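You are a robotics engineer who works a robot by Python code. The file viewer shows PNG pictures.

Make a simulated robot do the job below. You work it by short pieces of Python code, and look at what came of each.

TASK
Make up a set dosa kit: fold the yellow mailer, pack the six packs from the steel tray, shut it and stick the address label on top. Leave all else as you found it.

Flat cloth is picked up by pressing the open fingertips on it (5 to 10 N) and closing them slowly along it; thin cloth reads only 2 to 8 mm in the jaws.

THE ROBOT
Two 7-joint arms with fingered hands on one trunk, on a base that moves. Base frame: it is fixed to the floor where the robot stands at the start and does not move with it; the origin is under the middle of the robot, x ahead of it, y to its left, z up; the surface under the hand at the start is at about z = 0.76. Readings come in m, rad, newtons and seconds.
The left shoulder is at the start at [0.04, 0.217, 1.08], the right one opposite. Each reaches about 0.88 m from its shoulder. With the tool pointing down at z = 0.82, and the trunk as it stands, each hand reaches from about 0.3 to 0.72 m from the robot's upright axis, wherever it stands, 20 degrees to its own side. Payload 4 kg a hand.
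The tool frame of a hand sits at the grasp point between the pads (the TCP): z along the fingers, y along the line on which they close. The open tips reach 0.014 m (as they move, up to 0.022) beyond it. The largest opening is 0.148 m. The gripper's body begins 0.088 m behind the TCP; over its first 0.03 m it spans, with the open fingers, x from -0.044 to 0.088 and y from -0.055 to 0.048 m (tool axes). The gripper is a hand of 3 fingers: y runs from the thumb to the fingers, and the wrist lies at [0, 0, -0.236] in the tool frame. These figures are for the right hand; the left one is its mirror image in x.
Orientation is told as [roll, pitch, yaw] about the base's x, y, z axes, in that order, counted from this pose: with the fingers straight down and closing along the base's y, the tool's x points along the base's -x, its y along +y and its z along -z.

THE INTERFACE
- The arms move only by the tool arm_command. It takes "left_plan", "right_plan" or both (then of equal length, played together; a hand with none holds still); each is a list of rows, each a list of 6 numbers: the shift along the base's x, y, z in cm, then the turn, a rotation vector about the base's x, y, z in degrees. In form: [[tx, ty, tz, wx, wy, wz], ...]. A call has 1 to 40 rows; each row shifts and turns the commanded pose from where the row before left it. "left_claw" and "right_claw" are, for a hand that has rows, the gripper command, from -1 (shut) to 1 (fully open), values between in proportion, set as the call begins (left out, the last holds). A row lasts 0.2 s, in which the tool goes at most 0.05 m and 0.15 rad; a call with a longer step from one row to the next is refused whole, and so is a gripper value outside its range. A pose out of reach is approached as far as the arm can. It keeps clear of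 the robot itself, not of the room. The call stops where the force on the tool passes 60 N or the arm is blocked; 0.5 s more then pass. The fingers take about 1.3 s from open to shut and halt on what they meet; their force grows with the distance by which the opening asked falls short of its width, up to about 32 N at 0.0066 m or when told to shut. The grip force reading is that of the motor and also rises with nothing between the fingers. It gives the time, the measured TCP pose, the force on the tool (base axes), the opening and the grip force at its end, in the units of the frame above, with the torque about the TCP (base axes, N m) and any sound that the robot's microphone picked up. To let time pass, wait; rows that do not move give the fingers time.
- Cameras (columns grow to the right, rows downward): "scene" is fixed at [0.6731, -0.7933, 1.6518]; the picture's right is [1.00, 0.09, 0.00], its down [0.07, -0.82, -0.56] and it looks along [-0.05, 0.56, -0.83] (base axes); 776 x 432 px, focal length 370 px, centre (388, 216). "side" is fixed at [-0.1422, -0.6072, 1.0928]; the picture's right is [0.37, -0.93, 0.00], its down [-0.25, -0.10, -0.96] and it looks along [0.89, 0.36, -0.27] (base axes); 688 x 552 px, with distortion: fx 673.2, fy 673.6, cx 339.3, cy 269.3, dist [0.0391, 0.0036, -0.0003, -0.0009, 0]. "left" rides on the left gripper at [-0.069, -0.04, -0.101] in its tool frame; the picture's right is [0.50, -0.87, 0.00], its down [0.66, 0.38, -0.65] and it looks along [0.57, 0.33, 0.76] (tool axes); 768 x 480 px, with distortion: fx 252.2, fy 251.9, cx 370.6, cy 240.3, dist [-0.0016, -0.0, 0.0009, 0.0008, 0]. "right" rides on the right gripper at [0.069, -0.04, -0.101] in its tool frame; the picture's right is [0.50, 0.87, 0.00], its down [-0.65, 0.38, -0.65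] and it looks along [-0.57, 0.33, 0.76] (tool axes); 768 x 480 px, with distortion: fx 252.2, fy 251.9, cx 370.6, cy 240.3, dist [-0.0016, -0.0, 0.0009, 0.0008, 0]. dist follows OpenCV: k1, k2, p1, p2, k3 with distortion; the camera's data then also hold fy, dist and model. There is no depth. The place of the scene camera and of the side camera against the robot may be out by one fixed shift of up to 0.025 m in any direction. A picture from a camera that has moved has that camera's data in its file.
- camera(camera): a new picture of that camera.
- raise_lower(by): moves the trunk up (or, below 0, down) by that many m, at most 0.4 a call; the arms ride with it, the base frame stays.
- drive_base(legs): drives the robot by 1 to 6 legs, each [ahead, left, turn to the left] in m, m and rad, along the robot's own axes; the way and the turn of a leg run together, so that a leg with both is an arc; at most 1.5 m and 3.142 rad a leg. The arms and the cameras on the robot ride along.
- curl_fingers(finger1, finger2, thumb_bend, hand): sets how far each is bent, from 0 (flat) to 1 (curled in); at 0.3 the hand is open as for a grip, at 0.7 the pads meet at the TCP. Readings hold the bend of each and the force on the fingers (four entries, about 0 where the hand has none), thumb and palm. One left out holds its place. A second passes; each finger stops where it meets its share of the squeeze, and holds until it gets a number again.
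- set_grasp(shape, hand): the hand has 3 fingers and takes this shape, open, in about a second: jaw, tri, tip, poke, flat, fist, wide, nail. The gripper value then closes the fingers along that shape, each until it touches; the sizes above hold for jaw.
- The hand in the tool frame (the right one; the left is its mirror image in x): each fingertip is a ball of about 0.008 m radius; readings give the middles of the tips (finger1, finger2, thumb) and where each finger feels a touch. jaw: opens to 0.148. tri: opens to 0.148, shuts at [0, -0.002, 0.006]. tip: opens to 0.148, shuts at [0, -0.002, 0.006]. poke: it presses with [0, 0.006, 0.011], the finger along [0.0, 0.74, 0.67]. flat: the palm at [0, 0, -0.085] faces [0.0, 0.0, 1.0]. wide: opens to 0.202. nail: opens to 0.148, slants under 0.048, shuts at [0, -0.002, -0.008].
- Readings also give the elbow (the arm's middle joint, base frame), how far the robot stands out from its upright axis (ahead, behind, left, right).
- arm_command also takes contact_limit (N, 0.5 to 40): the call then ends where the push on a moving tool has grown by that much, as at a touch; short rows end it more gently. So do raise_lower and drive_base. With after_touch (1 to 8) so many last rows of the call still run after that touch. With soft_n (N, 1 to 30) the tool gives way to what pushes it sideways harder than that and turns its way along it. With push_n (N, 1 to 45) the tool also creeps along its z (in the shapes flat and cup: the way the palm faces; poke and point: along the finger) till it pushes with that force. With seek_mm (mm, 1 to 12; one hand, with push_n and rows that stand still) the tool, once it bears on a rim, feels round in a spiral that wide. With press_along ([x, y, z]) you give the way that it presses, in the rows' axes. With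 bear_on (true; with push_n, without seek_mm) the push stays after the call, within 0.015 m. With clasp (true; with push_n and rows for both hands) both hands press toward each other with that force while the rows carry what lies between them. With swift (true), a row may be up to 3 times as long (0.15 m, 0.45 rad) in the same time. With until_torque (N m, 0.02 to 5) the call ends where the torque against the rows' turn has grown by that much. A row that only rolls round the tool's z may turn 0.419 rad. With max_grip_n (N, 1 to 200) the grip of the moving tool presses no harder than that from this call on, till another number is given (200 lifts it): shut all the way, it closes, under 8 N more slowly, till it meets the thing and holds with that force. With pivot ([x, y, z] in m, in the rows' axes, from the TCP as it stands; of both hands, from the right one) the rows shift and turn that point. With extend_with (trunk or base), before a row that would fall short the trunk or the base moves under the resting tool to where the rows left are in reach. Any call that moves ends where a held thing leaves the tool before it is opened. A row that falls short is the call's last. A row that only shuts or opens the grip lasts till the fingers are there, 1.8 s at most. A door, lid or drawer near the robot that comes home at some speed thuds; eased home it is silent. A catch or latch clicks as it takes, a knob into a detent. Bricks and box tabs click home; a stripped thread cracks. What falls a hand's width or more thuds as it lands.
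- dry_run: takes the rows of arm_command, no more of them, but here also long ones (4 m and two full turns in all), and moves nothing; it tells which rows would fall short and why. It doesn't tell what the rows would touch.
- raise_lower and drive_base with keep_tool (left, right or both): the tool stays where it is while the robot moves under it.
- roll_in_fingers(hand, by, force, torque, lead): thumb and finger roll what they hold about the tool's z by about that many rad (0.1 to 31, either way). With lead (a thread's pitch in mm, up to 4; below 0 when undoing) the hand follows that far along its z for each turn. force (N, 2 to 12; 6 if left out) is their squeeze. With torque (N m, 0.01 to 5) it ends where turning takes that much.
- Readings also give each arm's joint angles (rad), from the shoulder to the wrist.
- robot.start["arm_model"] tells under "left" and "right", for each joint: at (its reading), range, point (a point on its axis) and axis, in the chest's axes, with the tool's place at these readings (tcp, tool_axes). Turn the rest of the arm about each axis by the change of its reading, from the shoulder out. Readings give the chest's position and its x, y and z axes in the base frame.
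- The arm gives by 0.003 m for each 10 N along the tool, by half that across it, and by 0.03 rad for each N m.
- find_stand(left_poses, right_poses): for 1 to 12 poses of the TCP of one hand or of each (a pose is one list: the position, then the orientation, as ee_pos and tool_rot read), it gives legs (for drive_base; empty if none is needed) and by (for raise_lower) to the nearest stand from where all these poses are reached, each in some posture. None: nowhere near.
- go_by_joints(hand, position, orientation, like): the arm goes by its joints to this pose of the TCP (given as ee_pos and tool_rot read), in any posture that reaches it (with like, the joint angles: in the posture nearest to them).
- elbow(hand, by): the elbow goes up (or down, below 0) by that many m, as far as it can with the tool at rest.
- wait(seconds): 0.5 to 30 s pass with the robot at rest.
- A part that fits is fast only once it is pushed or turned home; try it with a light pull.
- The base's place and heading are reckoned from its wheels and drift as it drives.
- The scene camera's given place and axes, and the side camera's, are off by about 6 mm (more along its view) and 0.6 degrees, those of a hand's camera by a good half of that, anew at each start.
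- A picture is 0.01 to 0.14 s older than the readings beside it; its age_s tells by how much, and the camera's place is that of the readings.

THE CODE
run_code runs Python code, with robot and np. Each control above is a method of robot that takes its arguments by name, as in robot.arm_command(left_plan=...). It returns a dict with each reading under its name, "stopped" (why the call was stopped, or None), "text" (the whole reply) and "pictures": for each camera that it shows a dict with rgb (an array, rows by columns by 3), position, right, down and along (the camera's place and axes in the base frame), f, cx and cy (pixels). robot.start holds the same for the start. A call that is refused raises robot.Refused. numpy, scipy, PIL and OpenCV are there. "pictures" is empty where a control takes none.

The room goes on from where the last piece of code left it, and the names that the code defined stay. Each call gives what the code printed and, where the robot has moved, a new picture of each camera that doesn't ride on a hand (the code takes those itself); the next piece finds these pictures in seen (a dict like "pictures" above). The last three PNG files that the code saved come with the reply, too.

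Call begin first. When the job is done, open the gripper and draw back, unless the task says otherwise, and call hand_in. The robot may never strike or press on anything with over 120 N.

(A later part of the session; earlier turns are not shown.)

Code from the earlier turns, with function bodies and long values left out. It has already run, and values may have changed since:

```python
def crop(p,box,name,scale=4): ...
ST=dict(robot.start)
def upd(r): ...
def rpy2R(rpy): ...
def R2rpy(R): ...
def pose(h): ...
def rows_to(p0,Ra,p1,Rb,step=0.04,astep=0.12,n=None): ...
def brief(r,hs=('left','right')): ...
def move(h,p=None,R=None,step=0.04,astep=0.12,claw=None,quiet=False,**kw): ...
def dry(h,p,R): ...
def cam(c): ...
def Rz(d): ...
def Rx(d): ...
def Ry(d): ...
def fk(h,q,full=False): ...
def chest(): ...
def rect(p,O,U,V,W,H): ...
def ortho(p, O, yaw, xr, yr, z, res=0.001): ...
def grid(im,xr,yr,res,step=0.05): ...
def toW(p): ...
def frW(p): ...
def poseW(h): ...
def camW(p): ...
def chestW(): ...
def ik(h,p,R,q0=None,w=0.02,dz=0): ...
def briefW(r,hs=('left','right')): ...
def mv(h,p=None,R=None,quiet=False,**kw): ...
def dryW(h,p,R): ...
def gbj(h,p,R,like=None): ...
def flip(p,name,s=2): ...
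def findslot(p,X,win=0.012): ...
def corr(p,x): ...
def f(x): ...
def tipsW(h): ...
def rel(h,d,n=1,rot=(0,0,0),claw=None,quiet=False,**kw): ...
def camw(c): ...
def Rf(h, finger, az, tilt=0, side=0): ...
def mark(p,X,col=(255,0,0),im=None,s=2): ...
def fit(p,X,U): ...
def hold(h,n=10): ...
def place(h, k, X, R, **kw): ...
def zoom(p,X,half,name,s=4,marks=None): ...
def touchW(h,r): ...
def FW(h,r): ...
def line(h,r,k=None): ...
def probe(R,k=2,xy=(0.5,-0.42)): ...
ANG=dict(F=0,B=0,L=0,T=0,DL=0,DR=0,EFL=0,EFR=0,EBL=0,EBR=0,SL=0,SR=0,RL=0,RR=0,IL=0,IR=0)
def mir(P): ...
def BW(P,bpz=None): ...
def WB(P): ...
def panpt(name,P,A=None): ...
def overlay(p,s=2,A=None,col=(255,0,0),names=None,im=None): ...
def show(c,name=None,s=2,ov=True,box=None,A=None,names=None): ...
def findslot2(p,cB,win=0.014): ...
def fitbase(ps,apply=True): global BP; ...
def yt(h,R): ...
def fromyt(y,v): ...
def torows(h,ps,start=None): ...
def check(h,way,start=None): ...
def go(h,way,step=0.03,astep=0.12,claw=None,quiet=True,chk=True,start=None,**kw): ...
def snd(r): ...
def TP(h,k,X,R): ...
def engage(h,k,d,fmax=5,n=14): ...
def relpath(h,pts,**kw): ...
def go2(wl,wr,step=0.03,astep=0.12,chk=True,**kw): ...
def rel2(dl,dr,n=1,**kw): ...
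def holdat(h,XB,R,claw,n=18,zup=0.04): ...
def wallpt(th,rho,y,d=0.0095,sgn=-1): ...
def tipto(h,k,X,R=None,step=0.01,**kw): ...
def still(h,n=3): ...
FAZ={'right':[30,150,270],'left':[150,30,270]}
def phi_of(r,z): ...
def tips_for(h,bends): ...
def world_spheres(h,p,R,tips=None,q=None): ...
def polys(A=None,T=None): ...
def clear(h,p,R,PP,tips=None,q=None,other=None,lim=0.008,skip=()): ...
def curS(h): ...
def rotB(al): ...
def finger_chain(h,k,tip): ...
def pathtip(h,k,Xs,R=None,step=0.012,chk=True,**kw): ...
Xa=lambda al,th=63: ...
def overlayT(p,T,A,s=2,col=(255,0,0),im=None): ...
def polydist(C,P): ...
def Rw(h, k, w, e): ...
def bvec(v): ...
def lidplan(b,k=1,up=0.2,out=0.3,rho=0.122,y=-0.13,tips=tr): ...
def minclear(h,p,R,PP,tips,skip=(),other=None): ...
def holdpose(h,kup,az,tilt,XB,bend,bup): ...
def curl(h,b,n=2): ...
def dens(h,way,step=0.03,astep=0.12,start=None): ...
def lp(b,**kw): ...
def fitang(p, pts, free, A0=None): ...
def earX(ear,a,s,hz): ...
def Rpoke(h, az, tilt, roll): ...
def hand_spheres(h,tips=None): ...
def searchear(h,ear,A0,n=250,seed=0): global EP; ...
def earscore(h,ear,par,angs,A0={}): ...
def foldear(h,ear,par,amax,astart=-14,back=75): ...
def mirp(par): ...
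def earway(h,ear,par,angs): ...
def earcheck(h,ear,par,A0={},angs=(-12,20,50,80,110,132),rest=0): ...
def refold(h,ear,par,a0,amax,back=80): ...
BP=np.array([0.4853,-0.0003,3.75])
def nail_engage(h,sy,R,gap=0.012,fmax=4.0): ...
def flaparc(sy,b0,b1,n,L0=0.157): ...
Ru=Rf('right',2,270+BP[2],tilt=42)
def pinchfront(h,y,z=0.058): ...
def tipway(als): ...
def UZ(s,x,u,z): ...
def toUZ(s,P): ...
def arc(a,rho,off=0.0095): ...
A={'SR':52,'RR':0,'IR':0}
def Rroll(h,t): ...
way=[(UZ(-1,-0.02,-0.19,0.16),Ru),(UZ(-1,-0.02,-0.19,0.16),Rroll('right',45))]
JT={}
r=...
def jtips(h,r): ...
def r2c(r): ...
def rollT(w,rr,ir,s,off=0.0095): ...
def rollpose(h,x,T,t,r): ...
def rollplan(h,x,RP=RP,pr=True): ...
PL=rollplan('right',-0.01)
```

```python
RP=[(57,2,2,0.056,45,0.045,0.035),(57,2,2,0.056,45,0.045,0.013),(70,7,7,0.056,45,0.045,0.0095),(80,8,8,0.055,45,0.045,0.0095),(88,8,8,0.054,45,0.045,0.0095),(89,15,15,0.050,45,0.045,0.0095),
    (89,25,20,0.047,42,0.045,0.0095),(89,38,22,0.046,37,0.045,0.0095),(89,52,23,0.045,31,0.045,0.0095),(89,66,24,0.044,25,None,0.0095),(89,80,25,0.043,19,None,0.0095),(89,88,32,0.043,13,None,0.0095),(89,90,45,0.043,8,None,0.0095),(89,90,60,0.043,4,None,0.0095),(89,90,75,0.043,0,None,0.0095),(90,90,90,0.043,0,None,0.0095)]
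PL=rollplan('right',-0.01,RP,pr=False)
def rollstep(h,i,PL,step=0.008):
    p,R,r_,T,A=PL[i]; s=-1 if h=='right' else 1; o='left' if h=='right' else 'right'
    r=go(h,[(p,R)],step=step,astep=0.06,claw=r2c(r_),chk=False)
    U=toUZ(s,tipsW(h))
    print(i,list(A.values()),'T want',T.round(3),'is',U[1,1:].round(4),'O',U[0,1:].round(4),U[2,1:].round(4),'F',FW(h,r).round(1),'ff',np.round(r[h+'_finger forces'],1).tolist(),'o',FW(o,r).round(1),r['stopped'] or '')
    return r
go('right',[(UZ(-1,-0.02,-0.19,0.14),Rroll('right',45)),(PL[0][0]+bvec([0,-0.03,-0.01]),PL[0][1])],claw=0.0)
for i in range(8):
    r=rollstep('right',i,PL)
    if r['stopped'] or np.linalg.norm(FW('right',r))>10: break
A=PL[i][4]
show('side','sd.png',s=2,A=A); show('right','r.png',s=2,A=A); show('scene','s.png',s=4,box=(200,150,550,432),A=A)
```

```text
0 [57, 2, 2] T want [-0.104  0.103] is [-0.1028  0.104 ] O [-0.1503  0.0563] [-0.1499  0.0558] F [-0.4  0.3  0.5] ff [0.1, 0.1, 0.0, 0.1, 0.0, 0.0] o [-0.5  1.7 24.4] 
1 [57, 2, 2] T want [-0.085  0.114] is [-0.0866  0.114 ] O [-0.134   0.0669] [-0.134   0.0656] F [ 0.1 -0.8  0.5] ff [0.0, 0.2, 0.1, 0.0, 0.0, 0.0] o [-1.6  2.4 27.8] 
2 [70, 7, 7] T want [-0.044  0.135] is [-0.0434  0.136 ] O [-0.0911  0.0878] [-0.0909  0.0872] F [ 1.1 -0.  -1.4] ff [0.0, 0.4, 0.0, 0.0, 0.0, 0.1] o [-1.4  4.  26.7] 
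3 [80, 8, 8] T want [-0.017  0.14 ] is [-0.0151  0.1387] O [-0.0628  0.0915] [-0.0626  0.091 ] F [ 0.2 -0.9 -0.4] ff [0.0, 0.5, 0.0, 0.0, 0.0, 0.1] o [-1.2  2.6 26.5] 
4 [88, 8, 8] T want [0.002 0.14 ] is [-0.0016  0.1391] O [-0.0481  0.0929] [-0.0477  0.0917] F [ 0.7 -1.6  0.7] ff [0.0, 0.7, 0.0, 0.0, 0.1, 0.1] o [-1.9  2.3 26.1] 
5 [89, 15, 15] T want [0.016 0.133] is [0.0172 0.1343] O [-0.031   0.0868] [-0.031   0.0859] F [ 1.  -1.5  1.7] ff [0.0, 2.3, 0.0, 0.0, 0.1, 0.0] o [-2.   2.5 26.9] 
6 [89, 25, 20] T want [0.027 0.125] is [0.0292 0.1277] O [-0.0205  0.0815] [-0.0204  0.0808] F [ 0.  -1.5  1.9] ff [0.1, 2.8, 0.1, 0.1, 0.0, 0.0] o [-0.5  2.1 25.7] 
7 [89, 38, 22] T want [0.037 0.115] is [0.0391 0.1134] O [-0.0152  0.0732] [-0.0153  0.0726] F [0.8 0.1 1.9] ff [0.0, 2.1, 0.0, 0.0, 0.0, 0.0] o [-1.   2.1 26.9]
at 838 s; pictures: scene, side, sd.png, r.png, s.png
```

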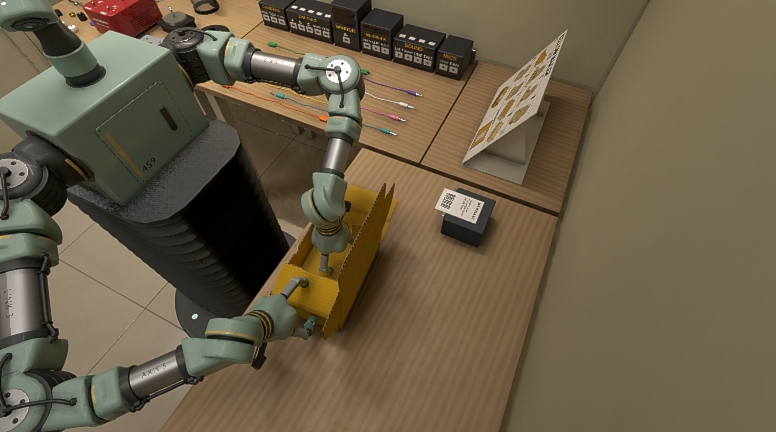

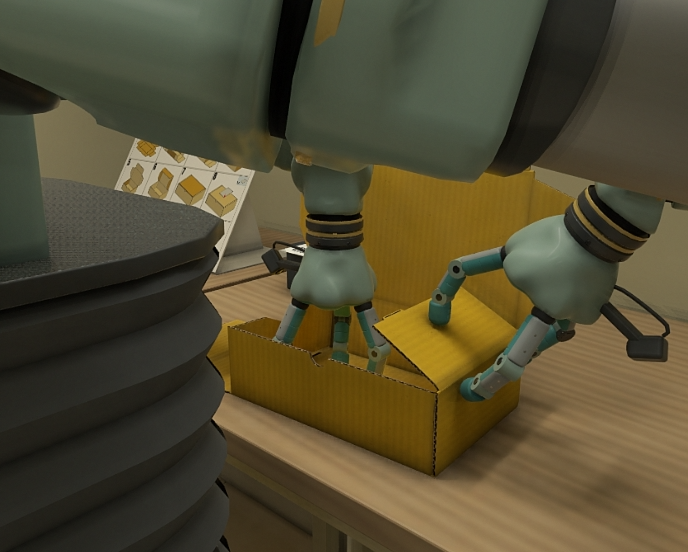

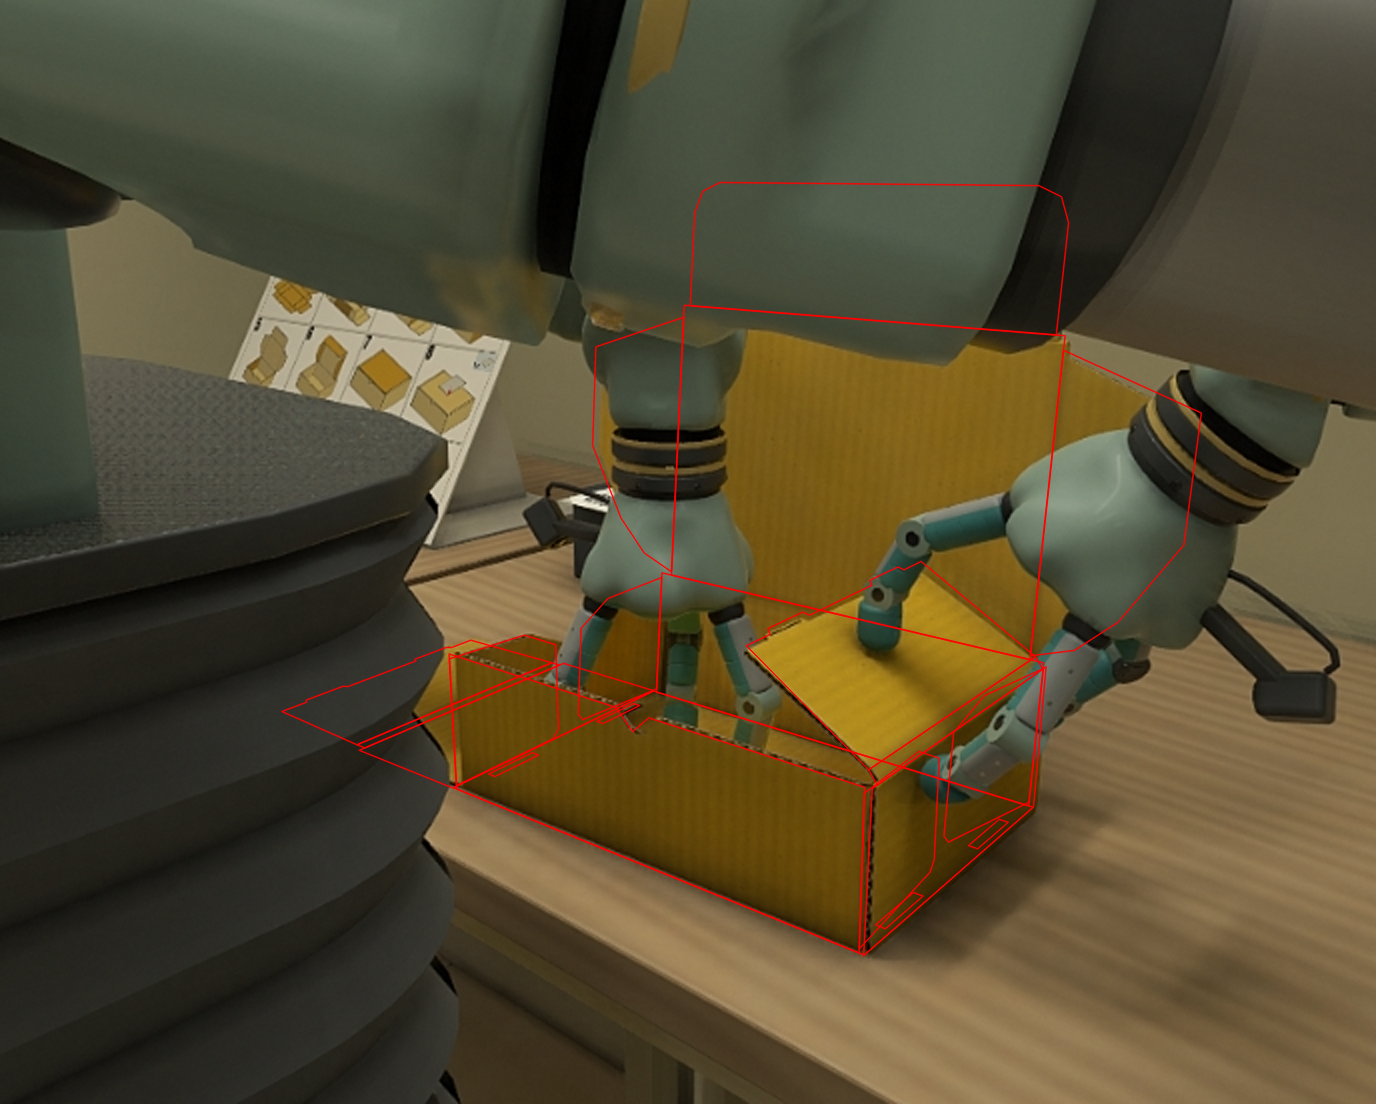

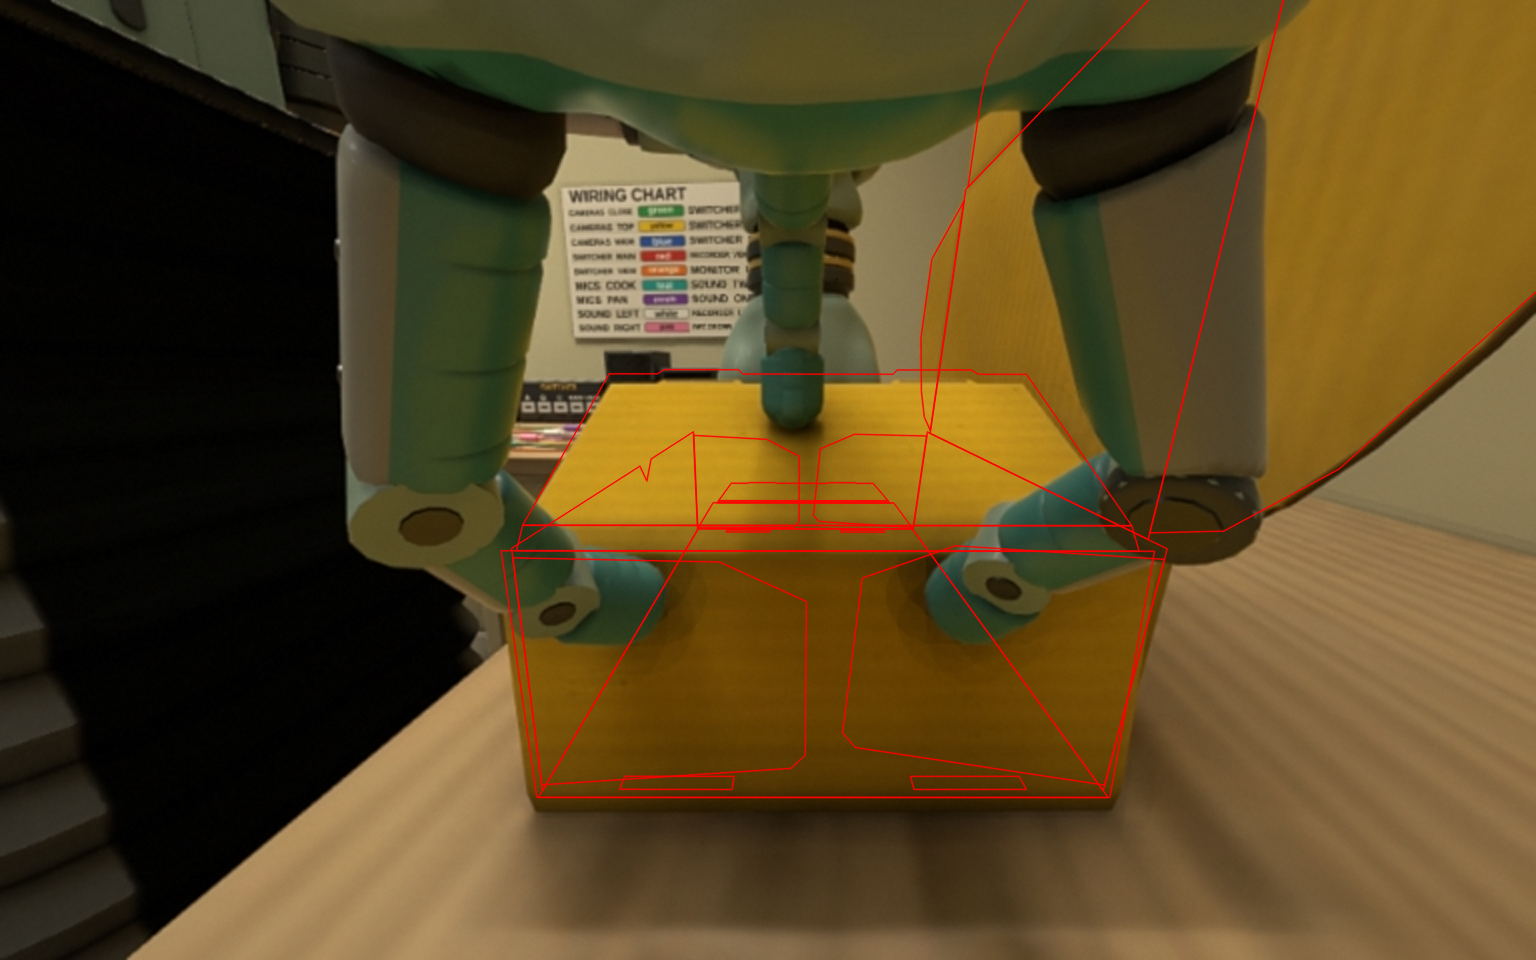

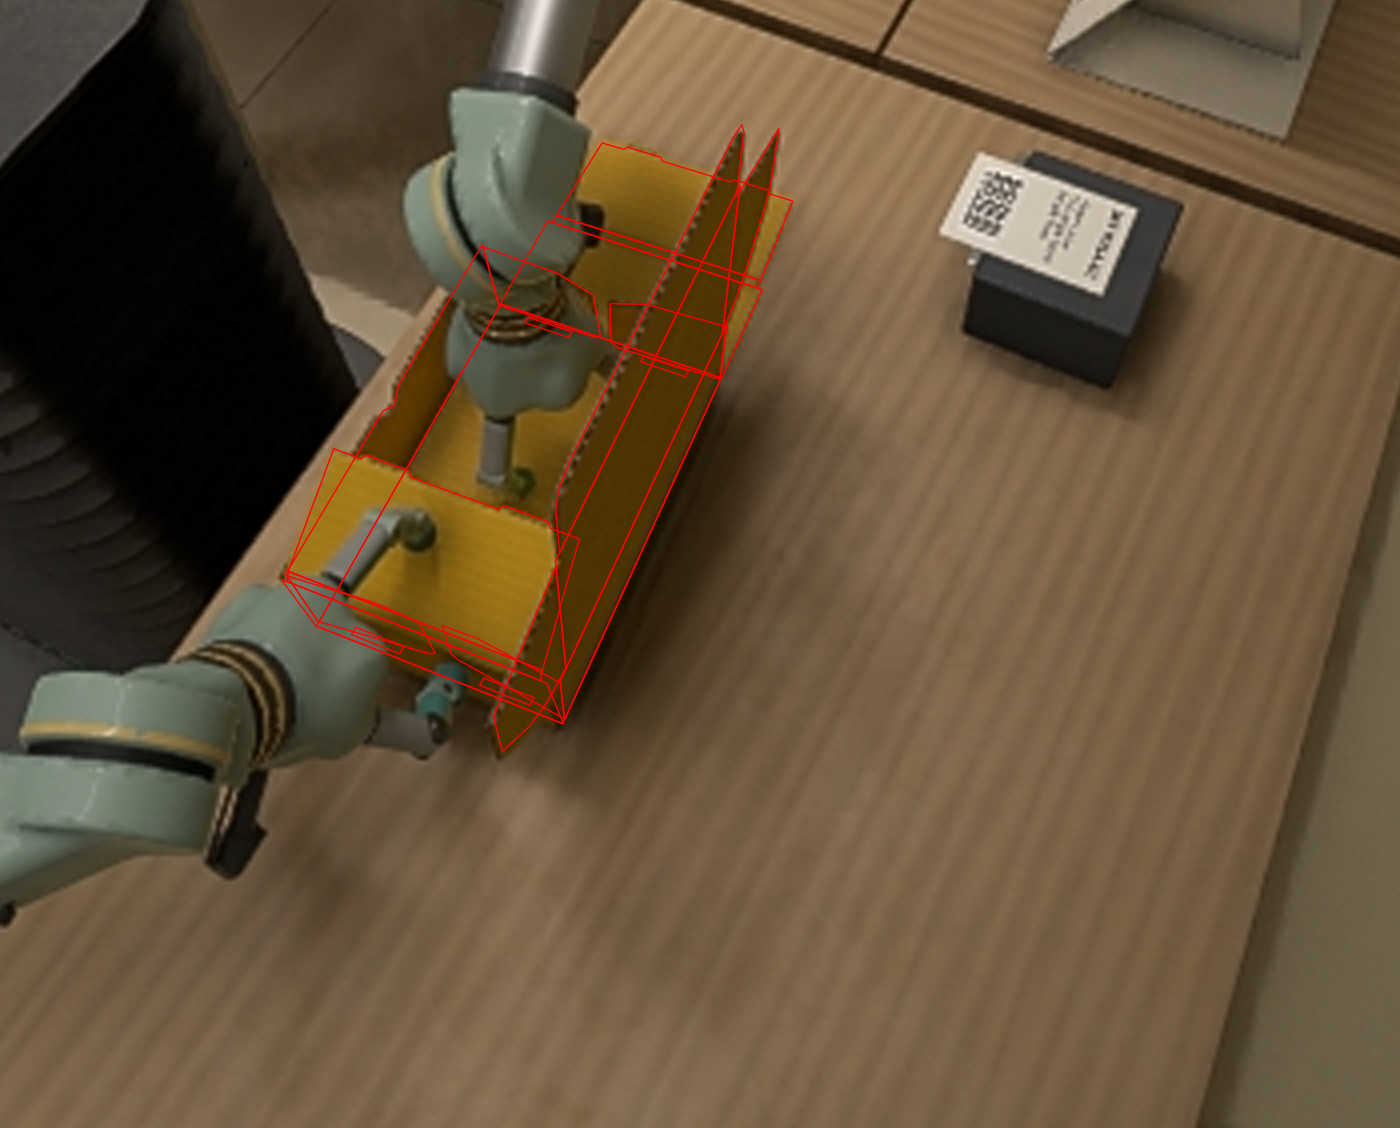

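```python
for i in range(8,13):
    r=rollstep('right',i,PL,step=0.005)
    if r['stopped'] or np.linalg.norm(FW('right',r))>10: break
A=PL[i][4]
show('side','sd.png',s=2,A=A); show('left','l.png',s=2,A=A); show('scene','s.png',s=4,box=(200,150,550,432),A=A)
```

```text
8 [89, 52, 23] T want [0.045 0.104] is [0.0421 0.1032] O [-0.0157  0.0687] [-0.0157  0.0677] F [ 1.7 -0.3  3.1] ff [0.0, 2.6, 0.0, 0.1, 0.0, 0.0] o [-2.3  2.  26.2] 
9 [89, 66, 24] T want [0.049 0.091] is [0.0472 0.0936] O [-0.0113  0.0646] [-0.0108  0.0656] F [-0.2 -4.1  2.9] ff [0.9, 2.2, 0.0, 0.1, 2.5, 0.0] o [-2.1  3.3 25.6] 
10 [89, 80, 25] T want [0.05  0.078] is [0.0366 0.0785] O [-0.0118  0.0605] [-0.0101  0.0612] F [-0.9 -9.3  6.6] ff [1.4, 2.2, 0.1, 0.1, 7.3, 0.0] o [-0.9  3.2 26.1]
at 841 s; pictures: scene, side, sd.png, l.png, s.png
```

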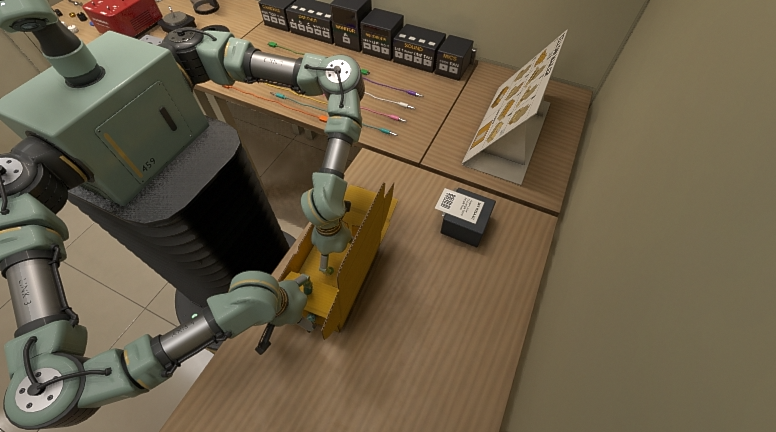

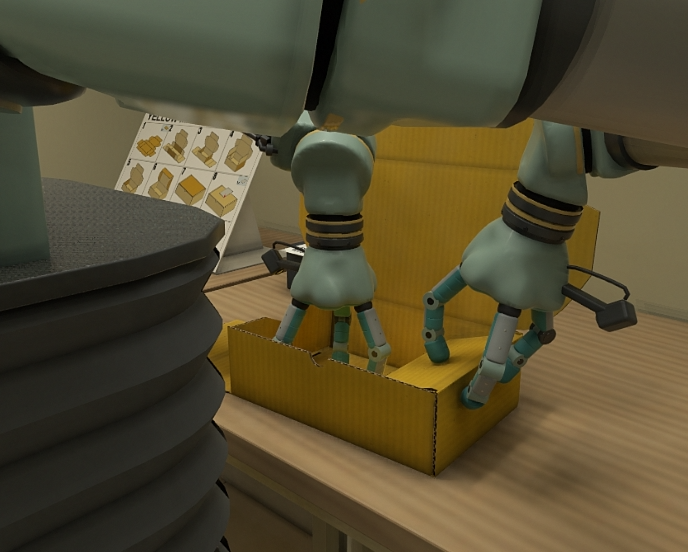

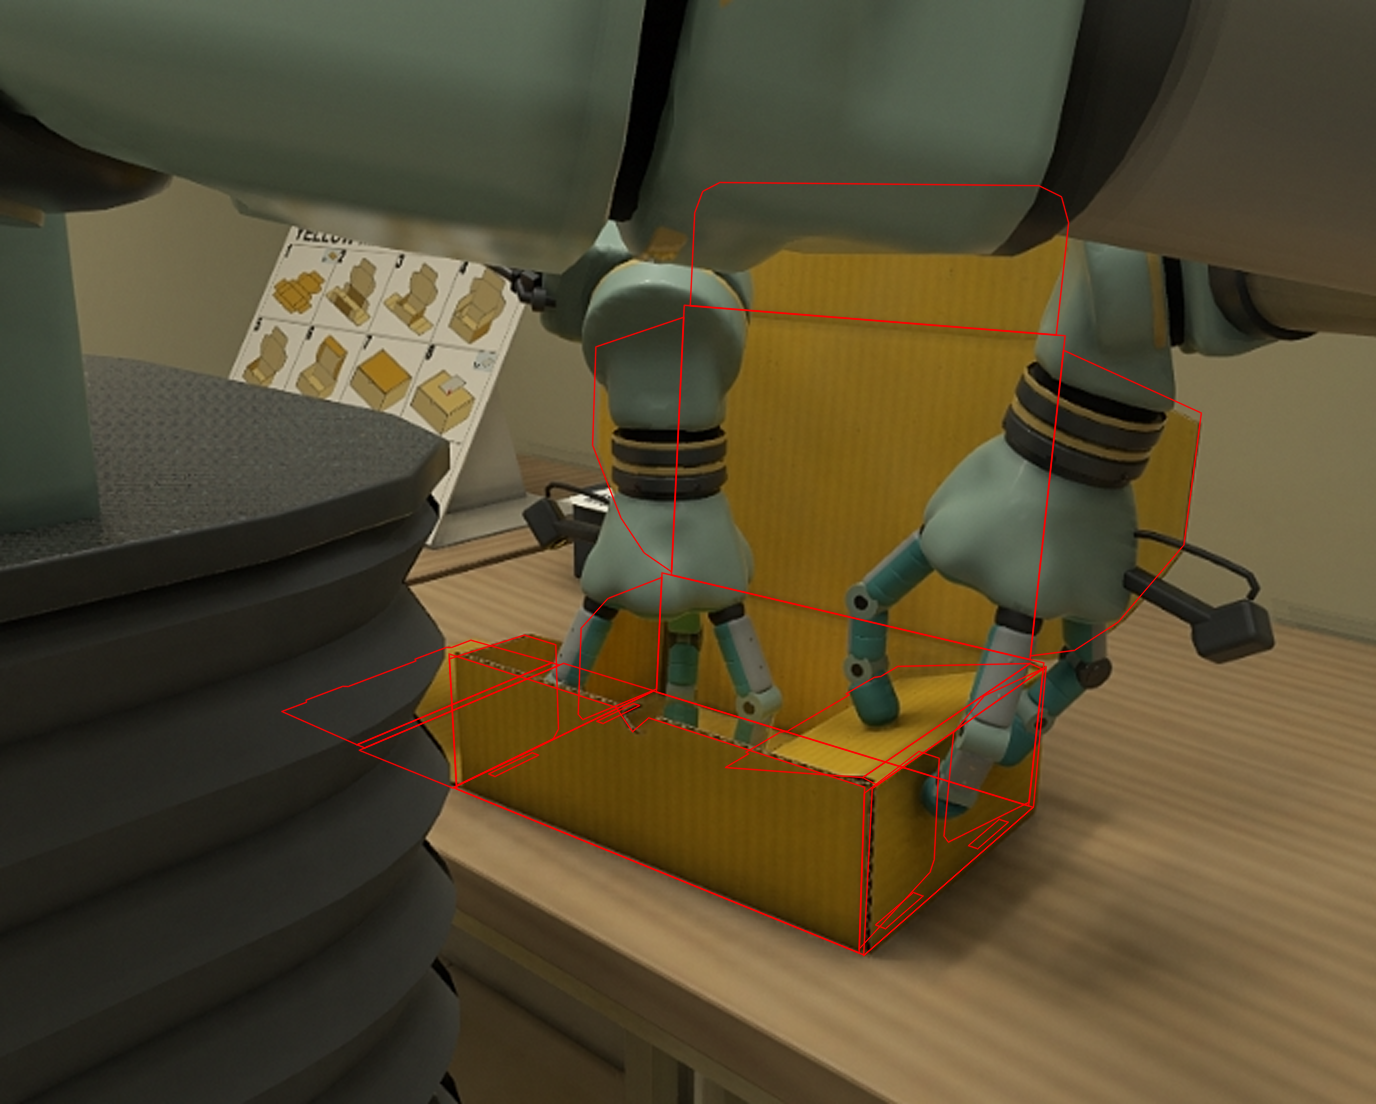

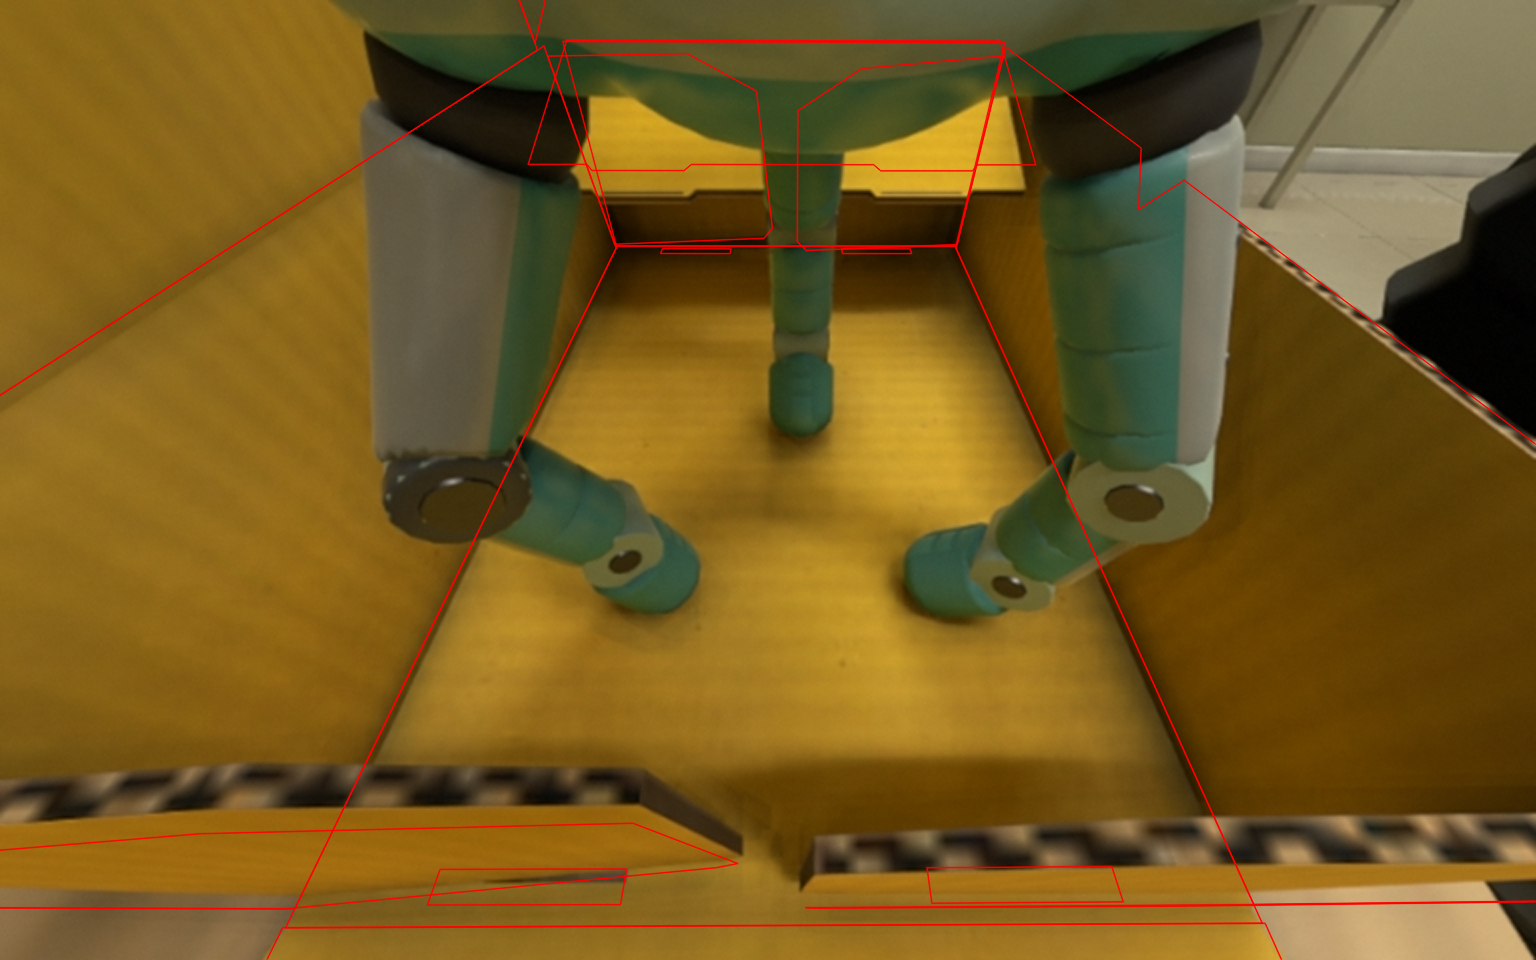

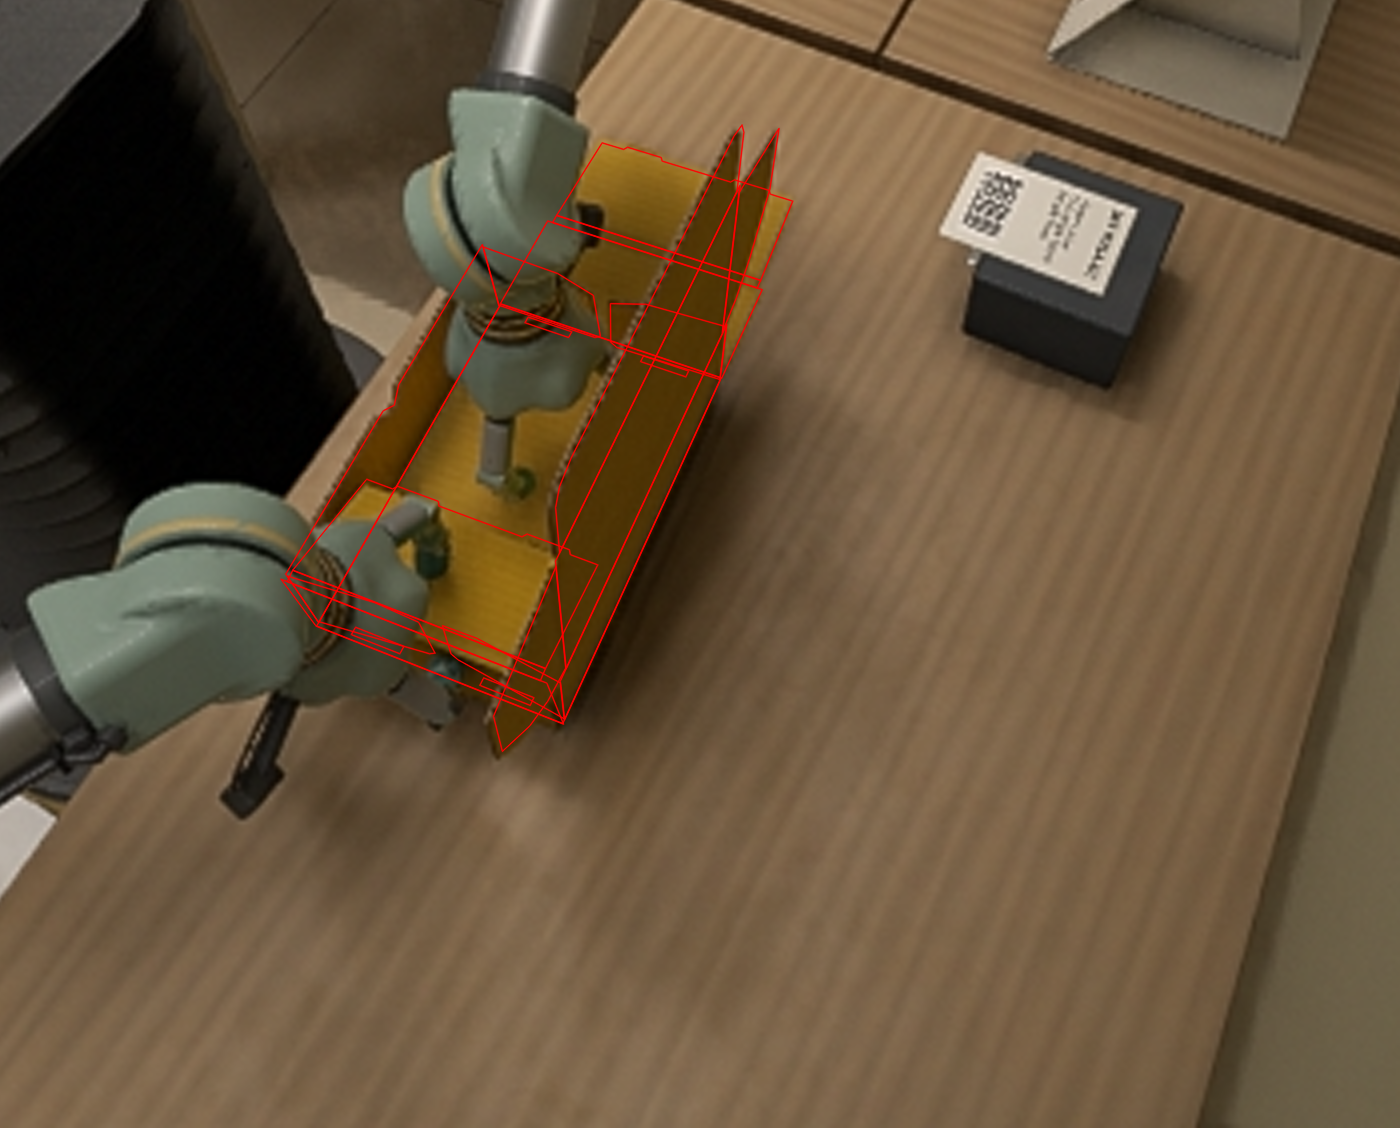

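```python
T=np.array(ST['right_fingertips']); print(np.hypot(T[:,0],T[:,1]).round(4),T[:,2], ST['right_grip_width'], PL[10][2])
def shiftPL(PL,h,du,dz=0): 
    s=-1 if h=='right' else 1
    return [(p+bvec([0,-s*du,dz]),R,r,T+[du,dz],A) for p,R,r,T,A in PL]
PL2=shiftPL(PL,'right',-0.003)
for i in range(10,14):
    r=rollstep('right',i,PL2,step=0.004)
    T=np.array(ST['right_fingertips']); print('   r',np.hypot(T[:,0],T[:,1]).round(4),T[:,2], ST['right_grip_width'], round(PL[i][2],4))
    if r['stopped'] or np.linalg.norm(FW('right',r))>12: break
A=PL[i][4]
show('side','sd.png',s=2,A=A); show('left','l.png',s=2,A=A); show('scene','s.png',s=4,box=(200,150,550,432),A=A)
```

```text
[0.0335 0.0322 0.0346] [0.0055 0.0041 0.0054] 0.0568 0.04232673890588878
10 [89, 80, 25] T want [0.047 0.078] is [0.0428 0.0761] O [-0.0109  0.0577] [-0.0093  0.0579] F [ 1.2 -7.3  7.1] ff [1.2, 2.4, 0.0, 0.0, 5.6, 0.1] o [-0.4  1.6 26.1] 
   r [0.037  0.037  0.0376] [0.0051 0.005  0.0053] 0.0606 0.0423
11 [89, 88, 32] T want [0.045 0.066] is [0.047  0.0655] O [-0.0119  0.0515] [-0.0121  0.0514] F [ 0.9 -0.5  2.9] ff [0.5, 2.5, 0.0, 0.0, 1.4, 0.0] o [-0.3  2.9 27.1] 
   r [0.0402 0.0403 0.0403] [0.0053 0.0058 0.0055] 0.0628 0.0399
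12 [89, 90, 45] T want [0.04  0.055] is [0.0399 0.0562] O [-0.0122  0.0488] [-0.0117  0.0484] F [-0.3 -0.6  2.2] ff [1.6, 3.1, 0.0, 0.0, 2.3, 0.1] o [-0.9  3.2 26.2] 
   r [0.0319 0.0358 0.0326] [0.0049 0.0046 0.005 ] 0.0553 0.0361
13 [89, 90, 60] T want [0.033 0.046] is [0.0338 0.0487] O [-0.0106  0.0457] [-0.0109  0.0448] F [-0.7 -0.4  2.7] ff [1.1, 3.6, 0.0, 0.0, 1.9, 0.0] o [-1.8  1.6 27.2] 
   r [0.0277 0.0299 0.0294] [0.0037 0.0037 0.0047] 0.0475 0.031
at 845 s; pictures: scene, side, sd.png, l.png, s.png
```

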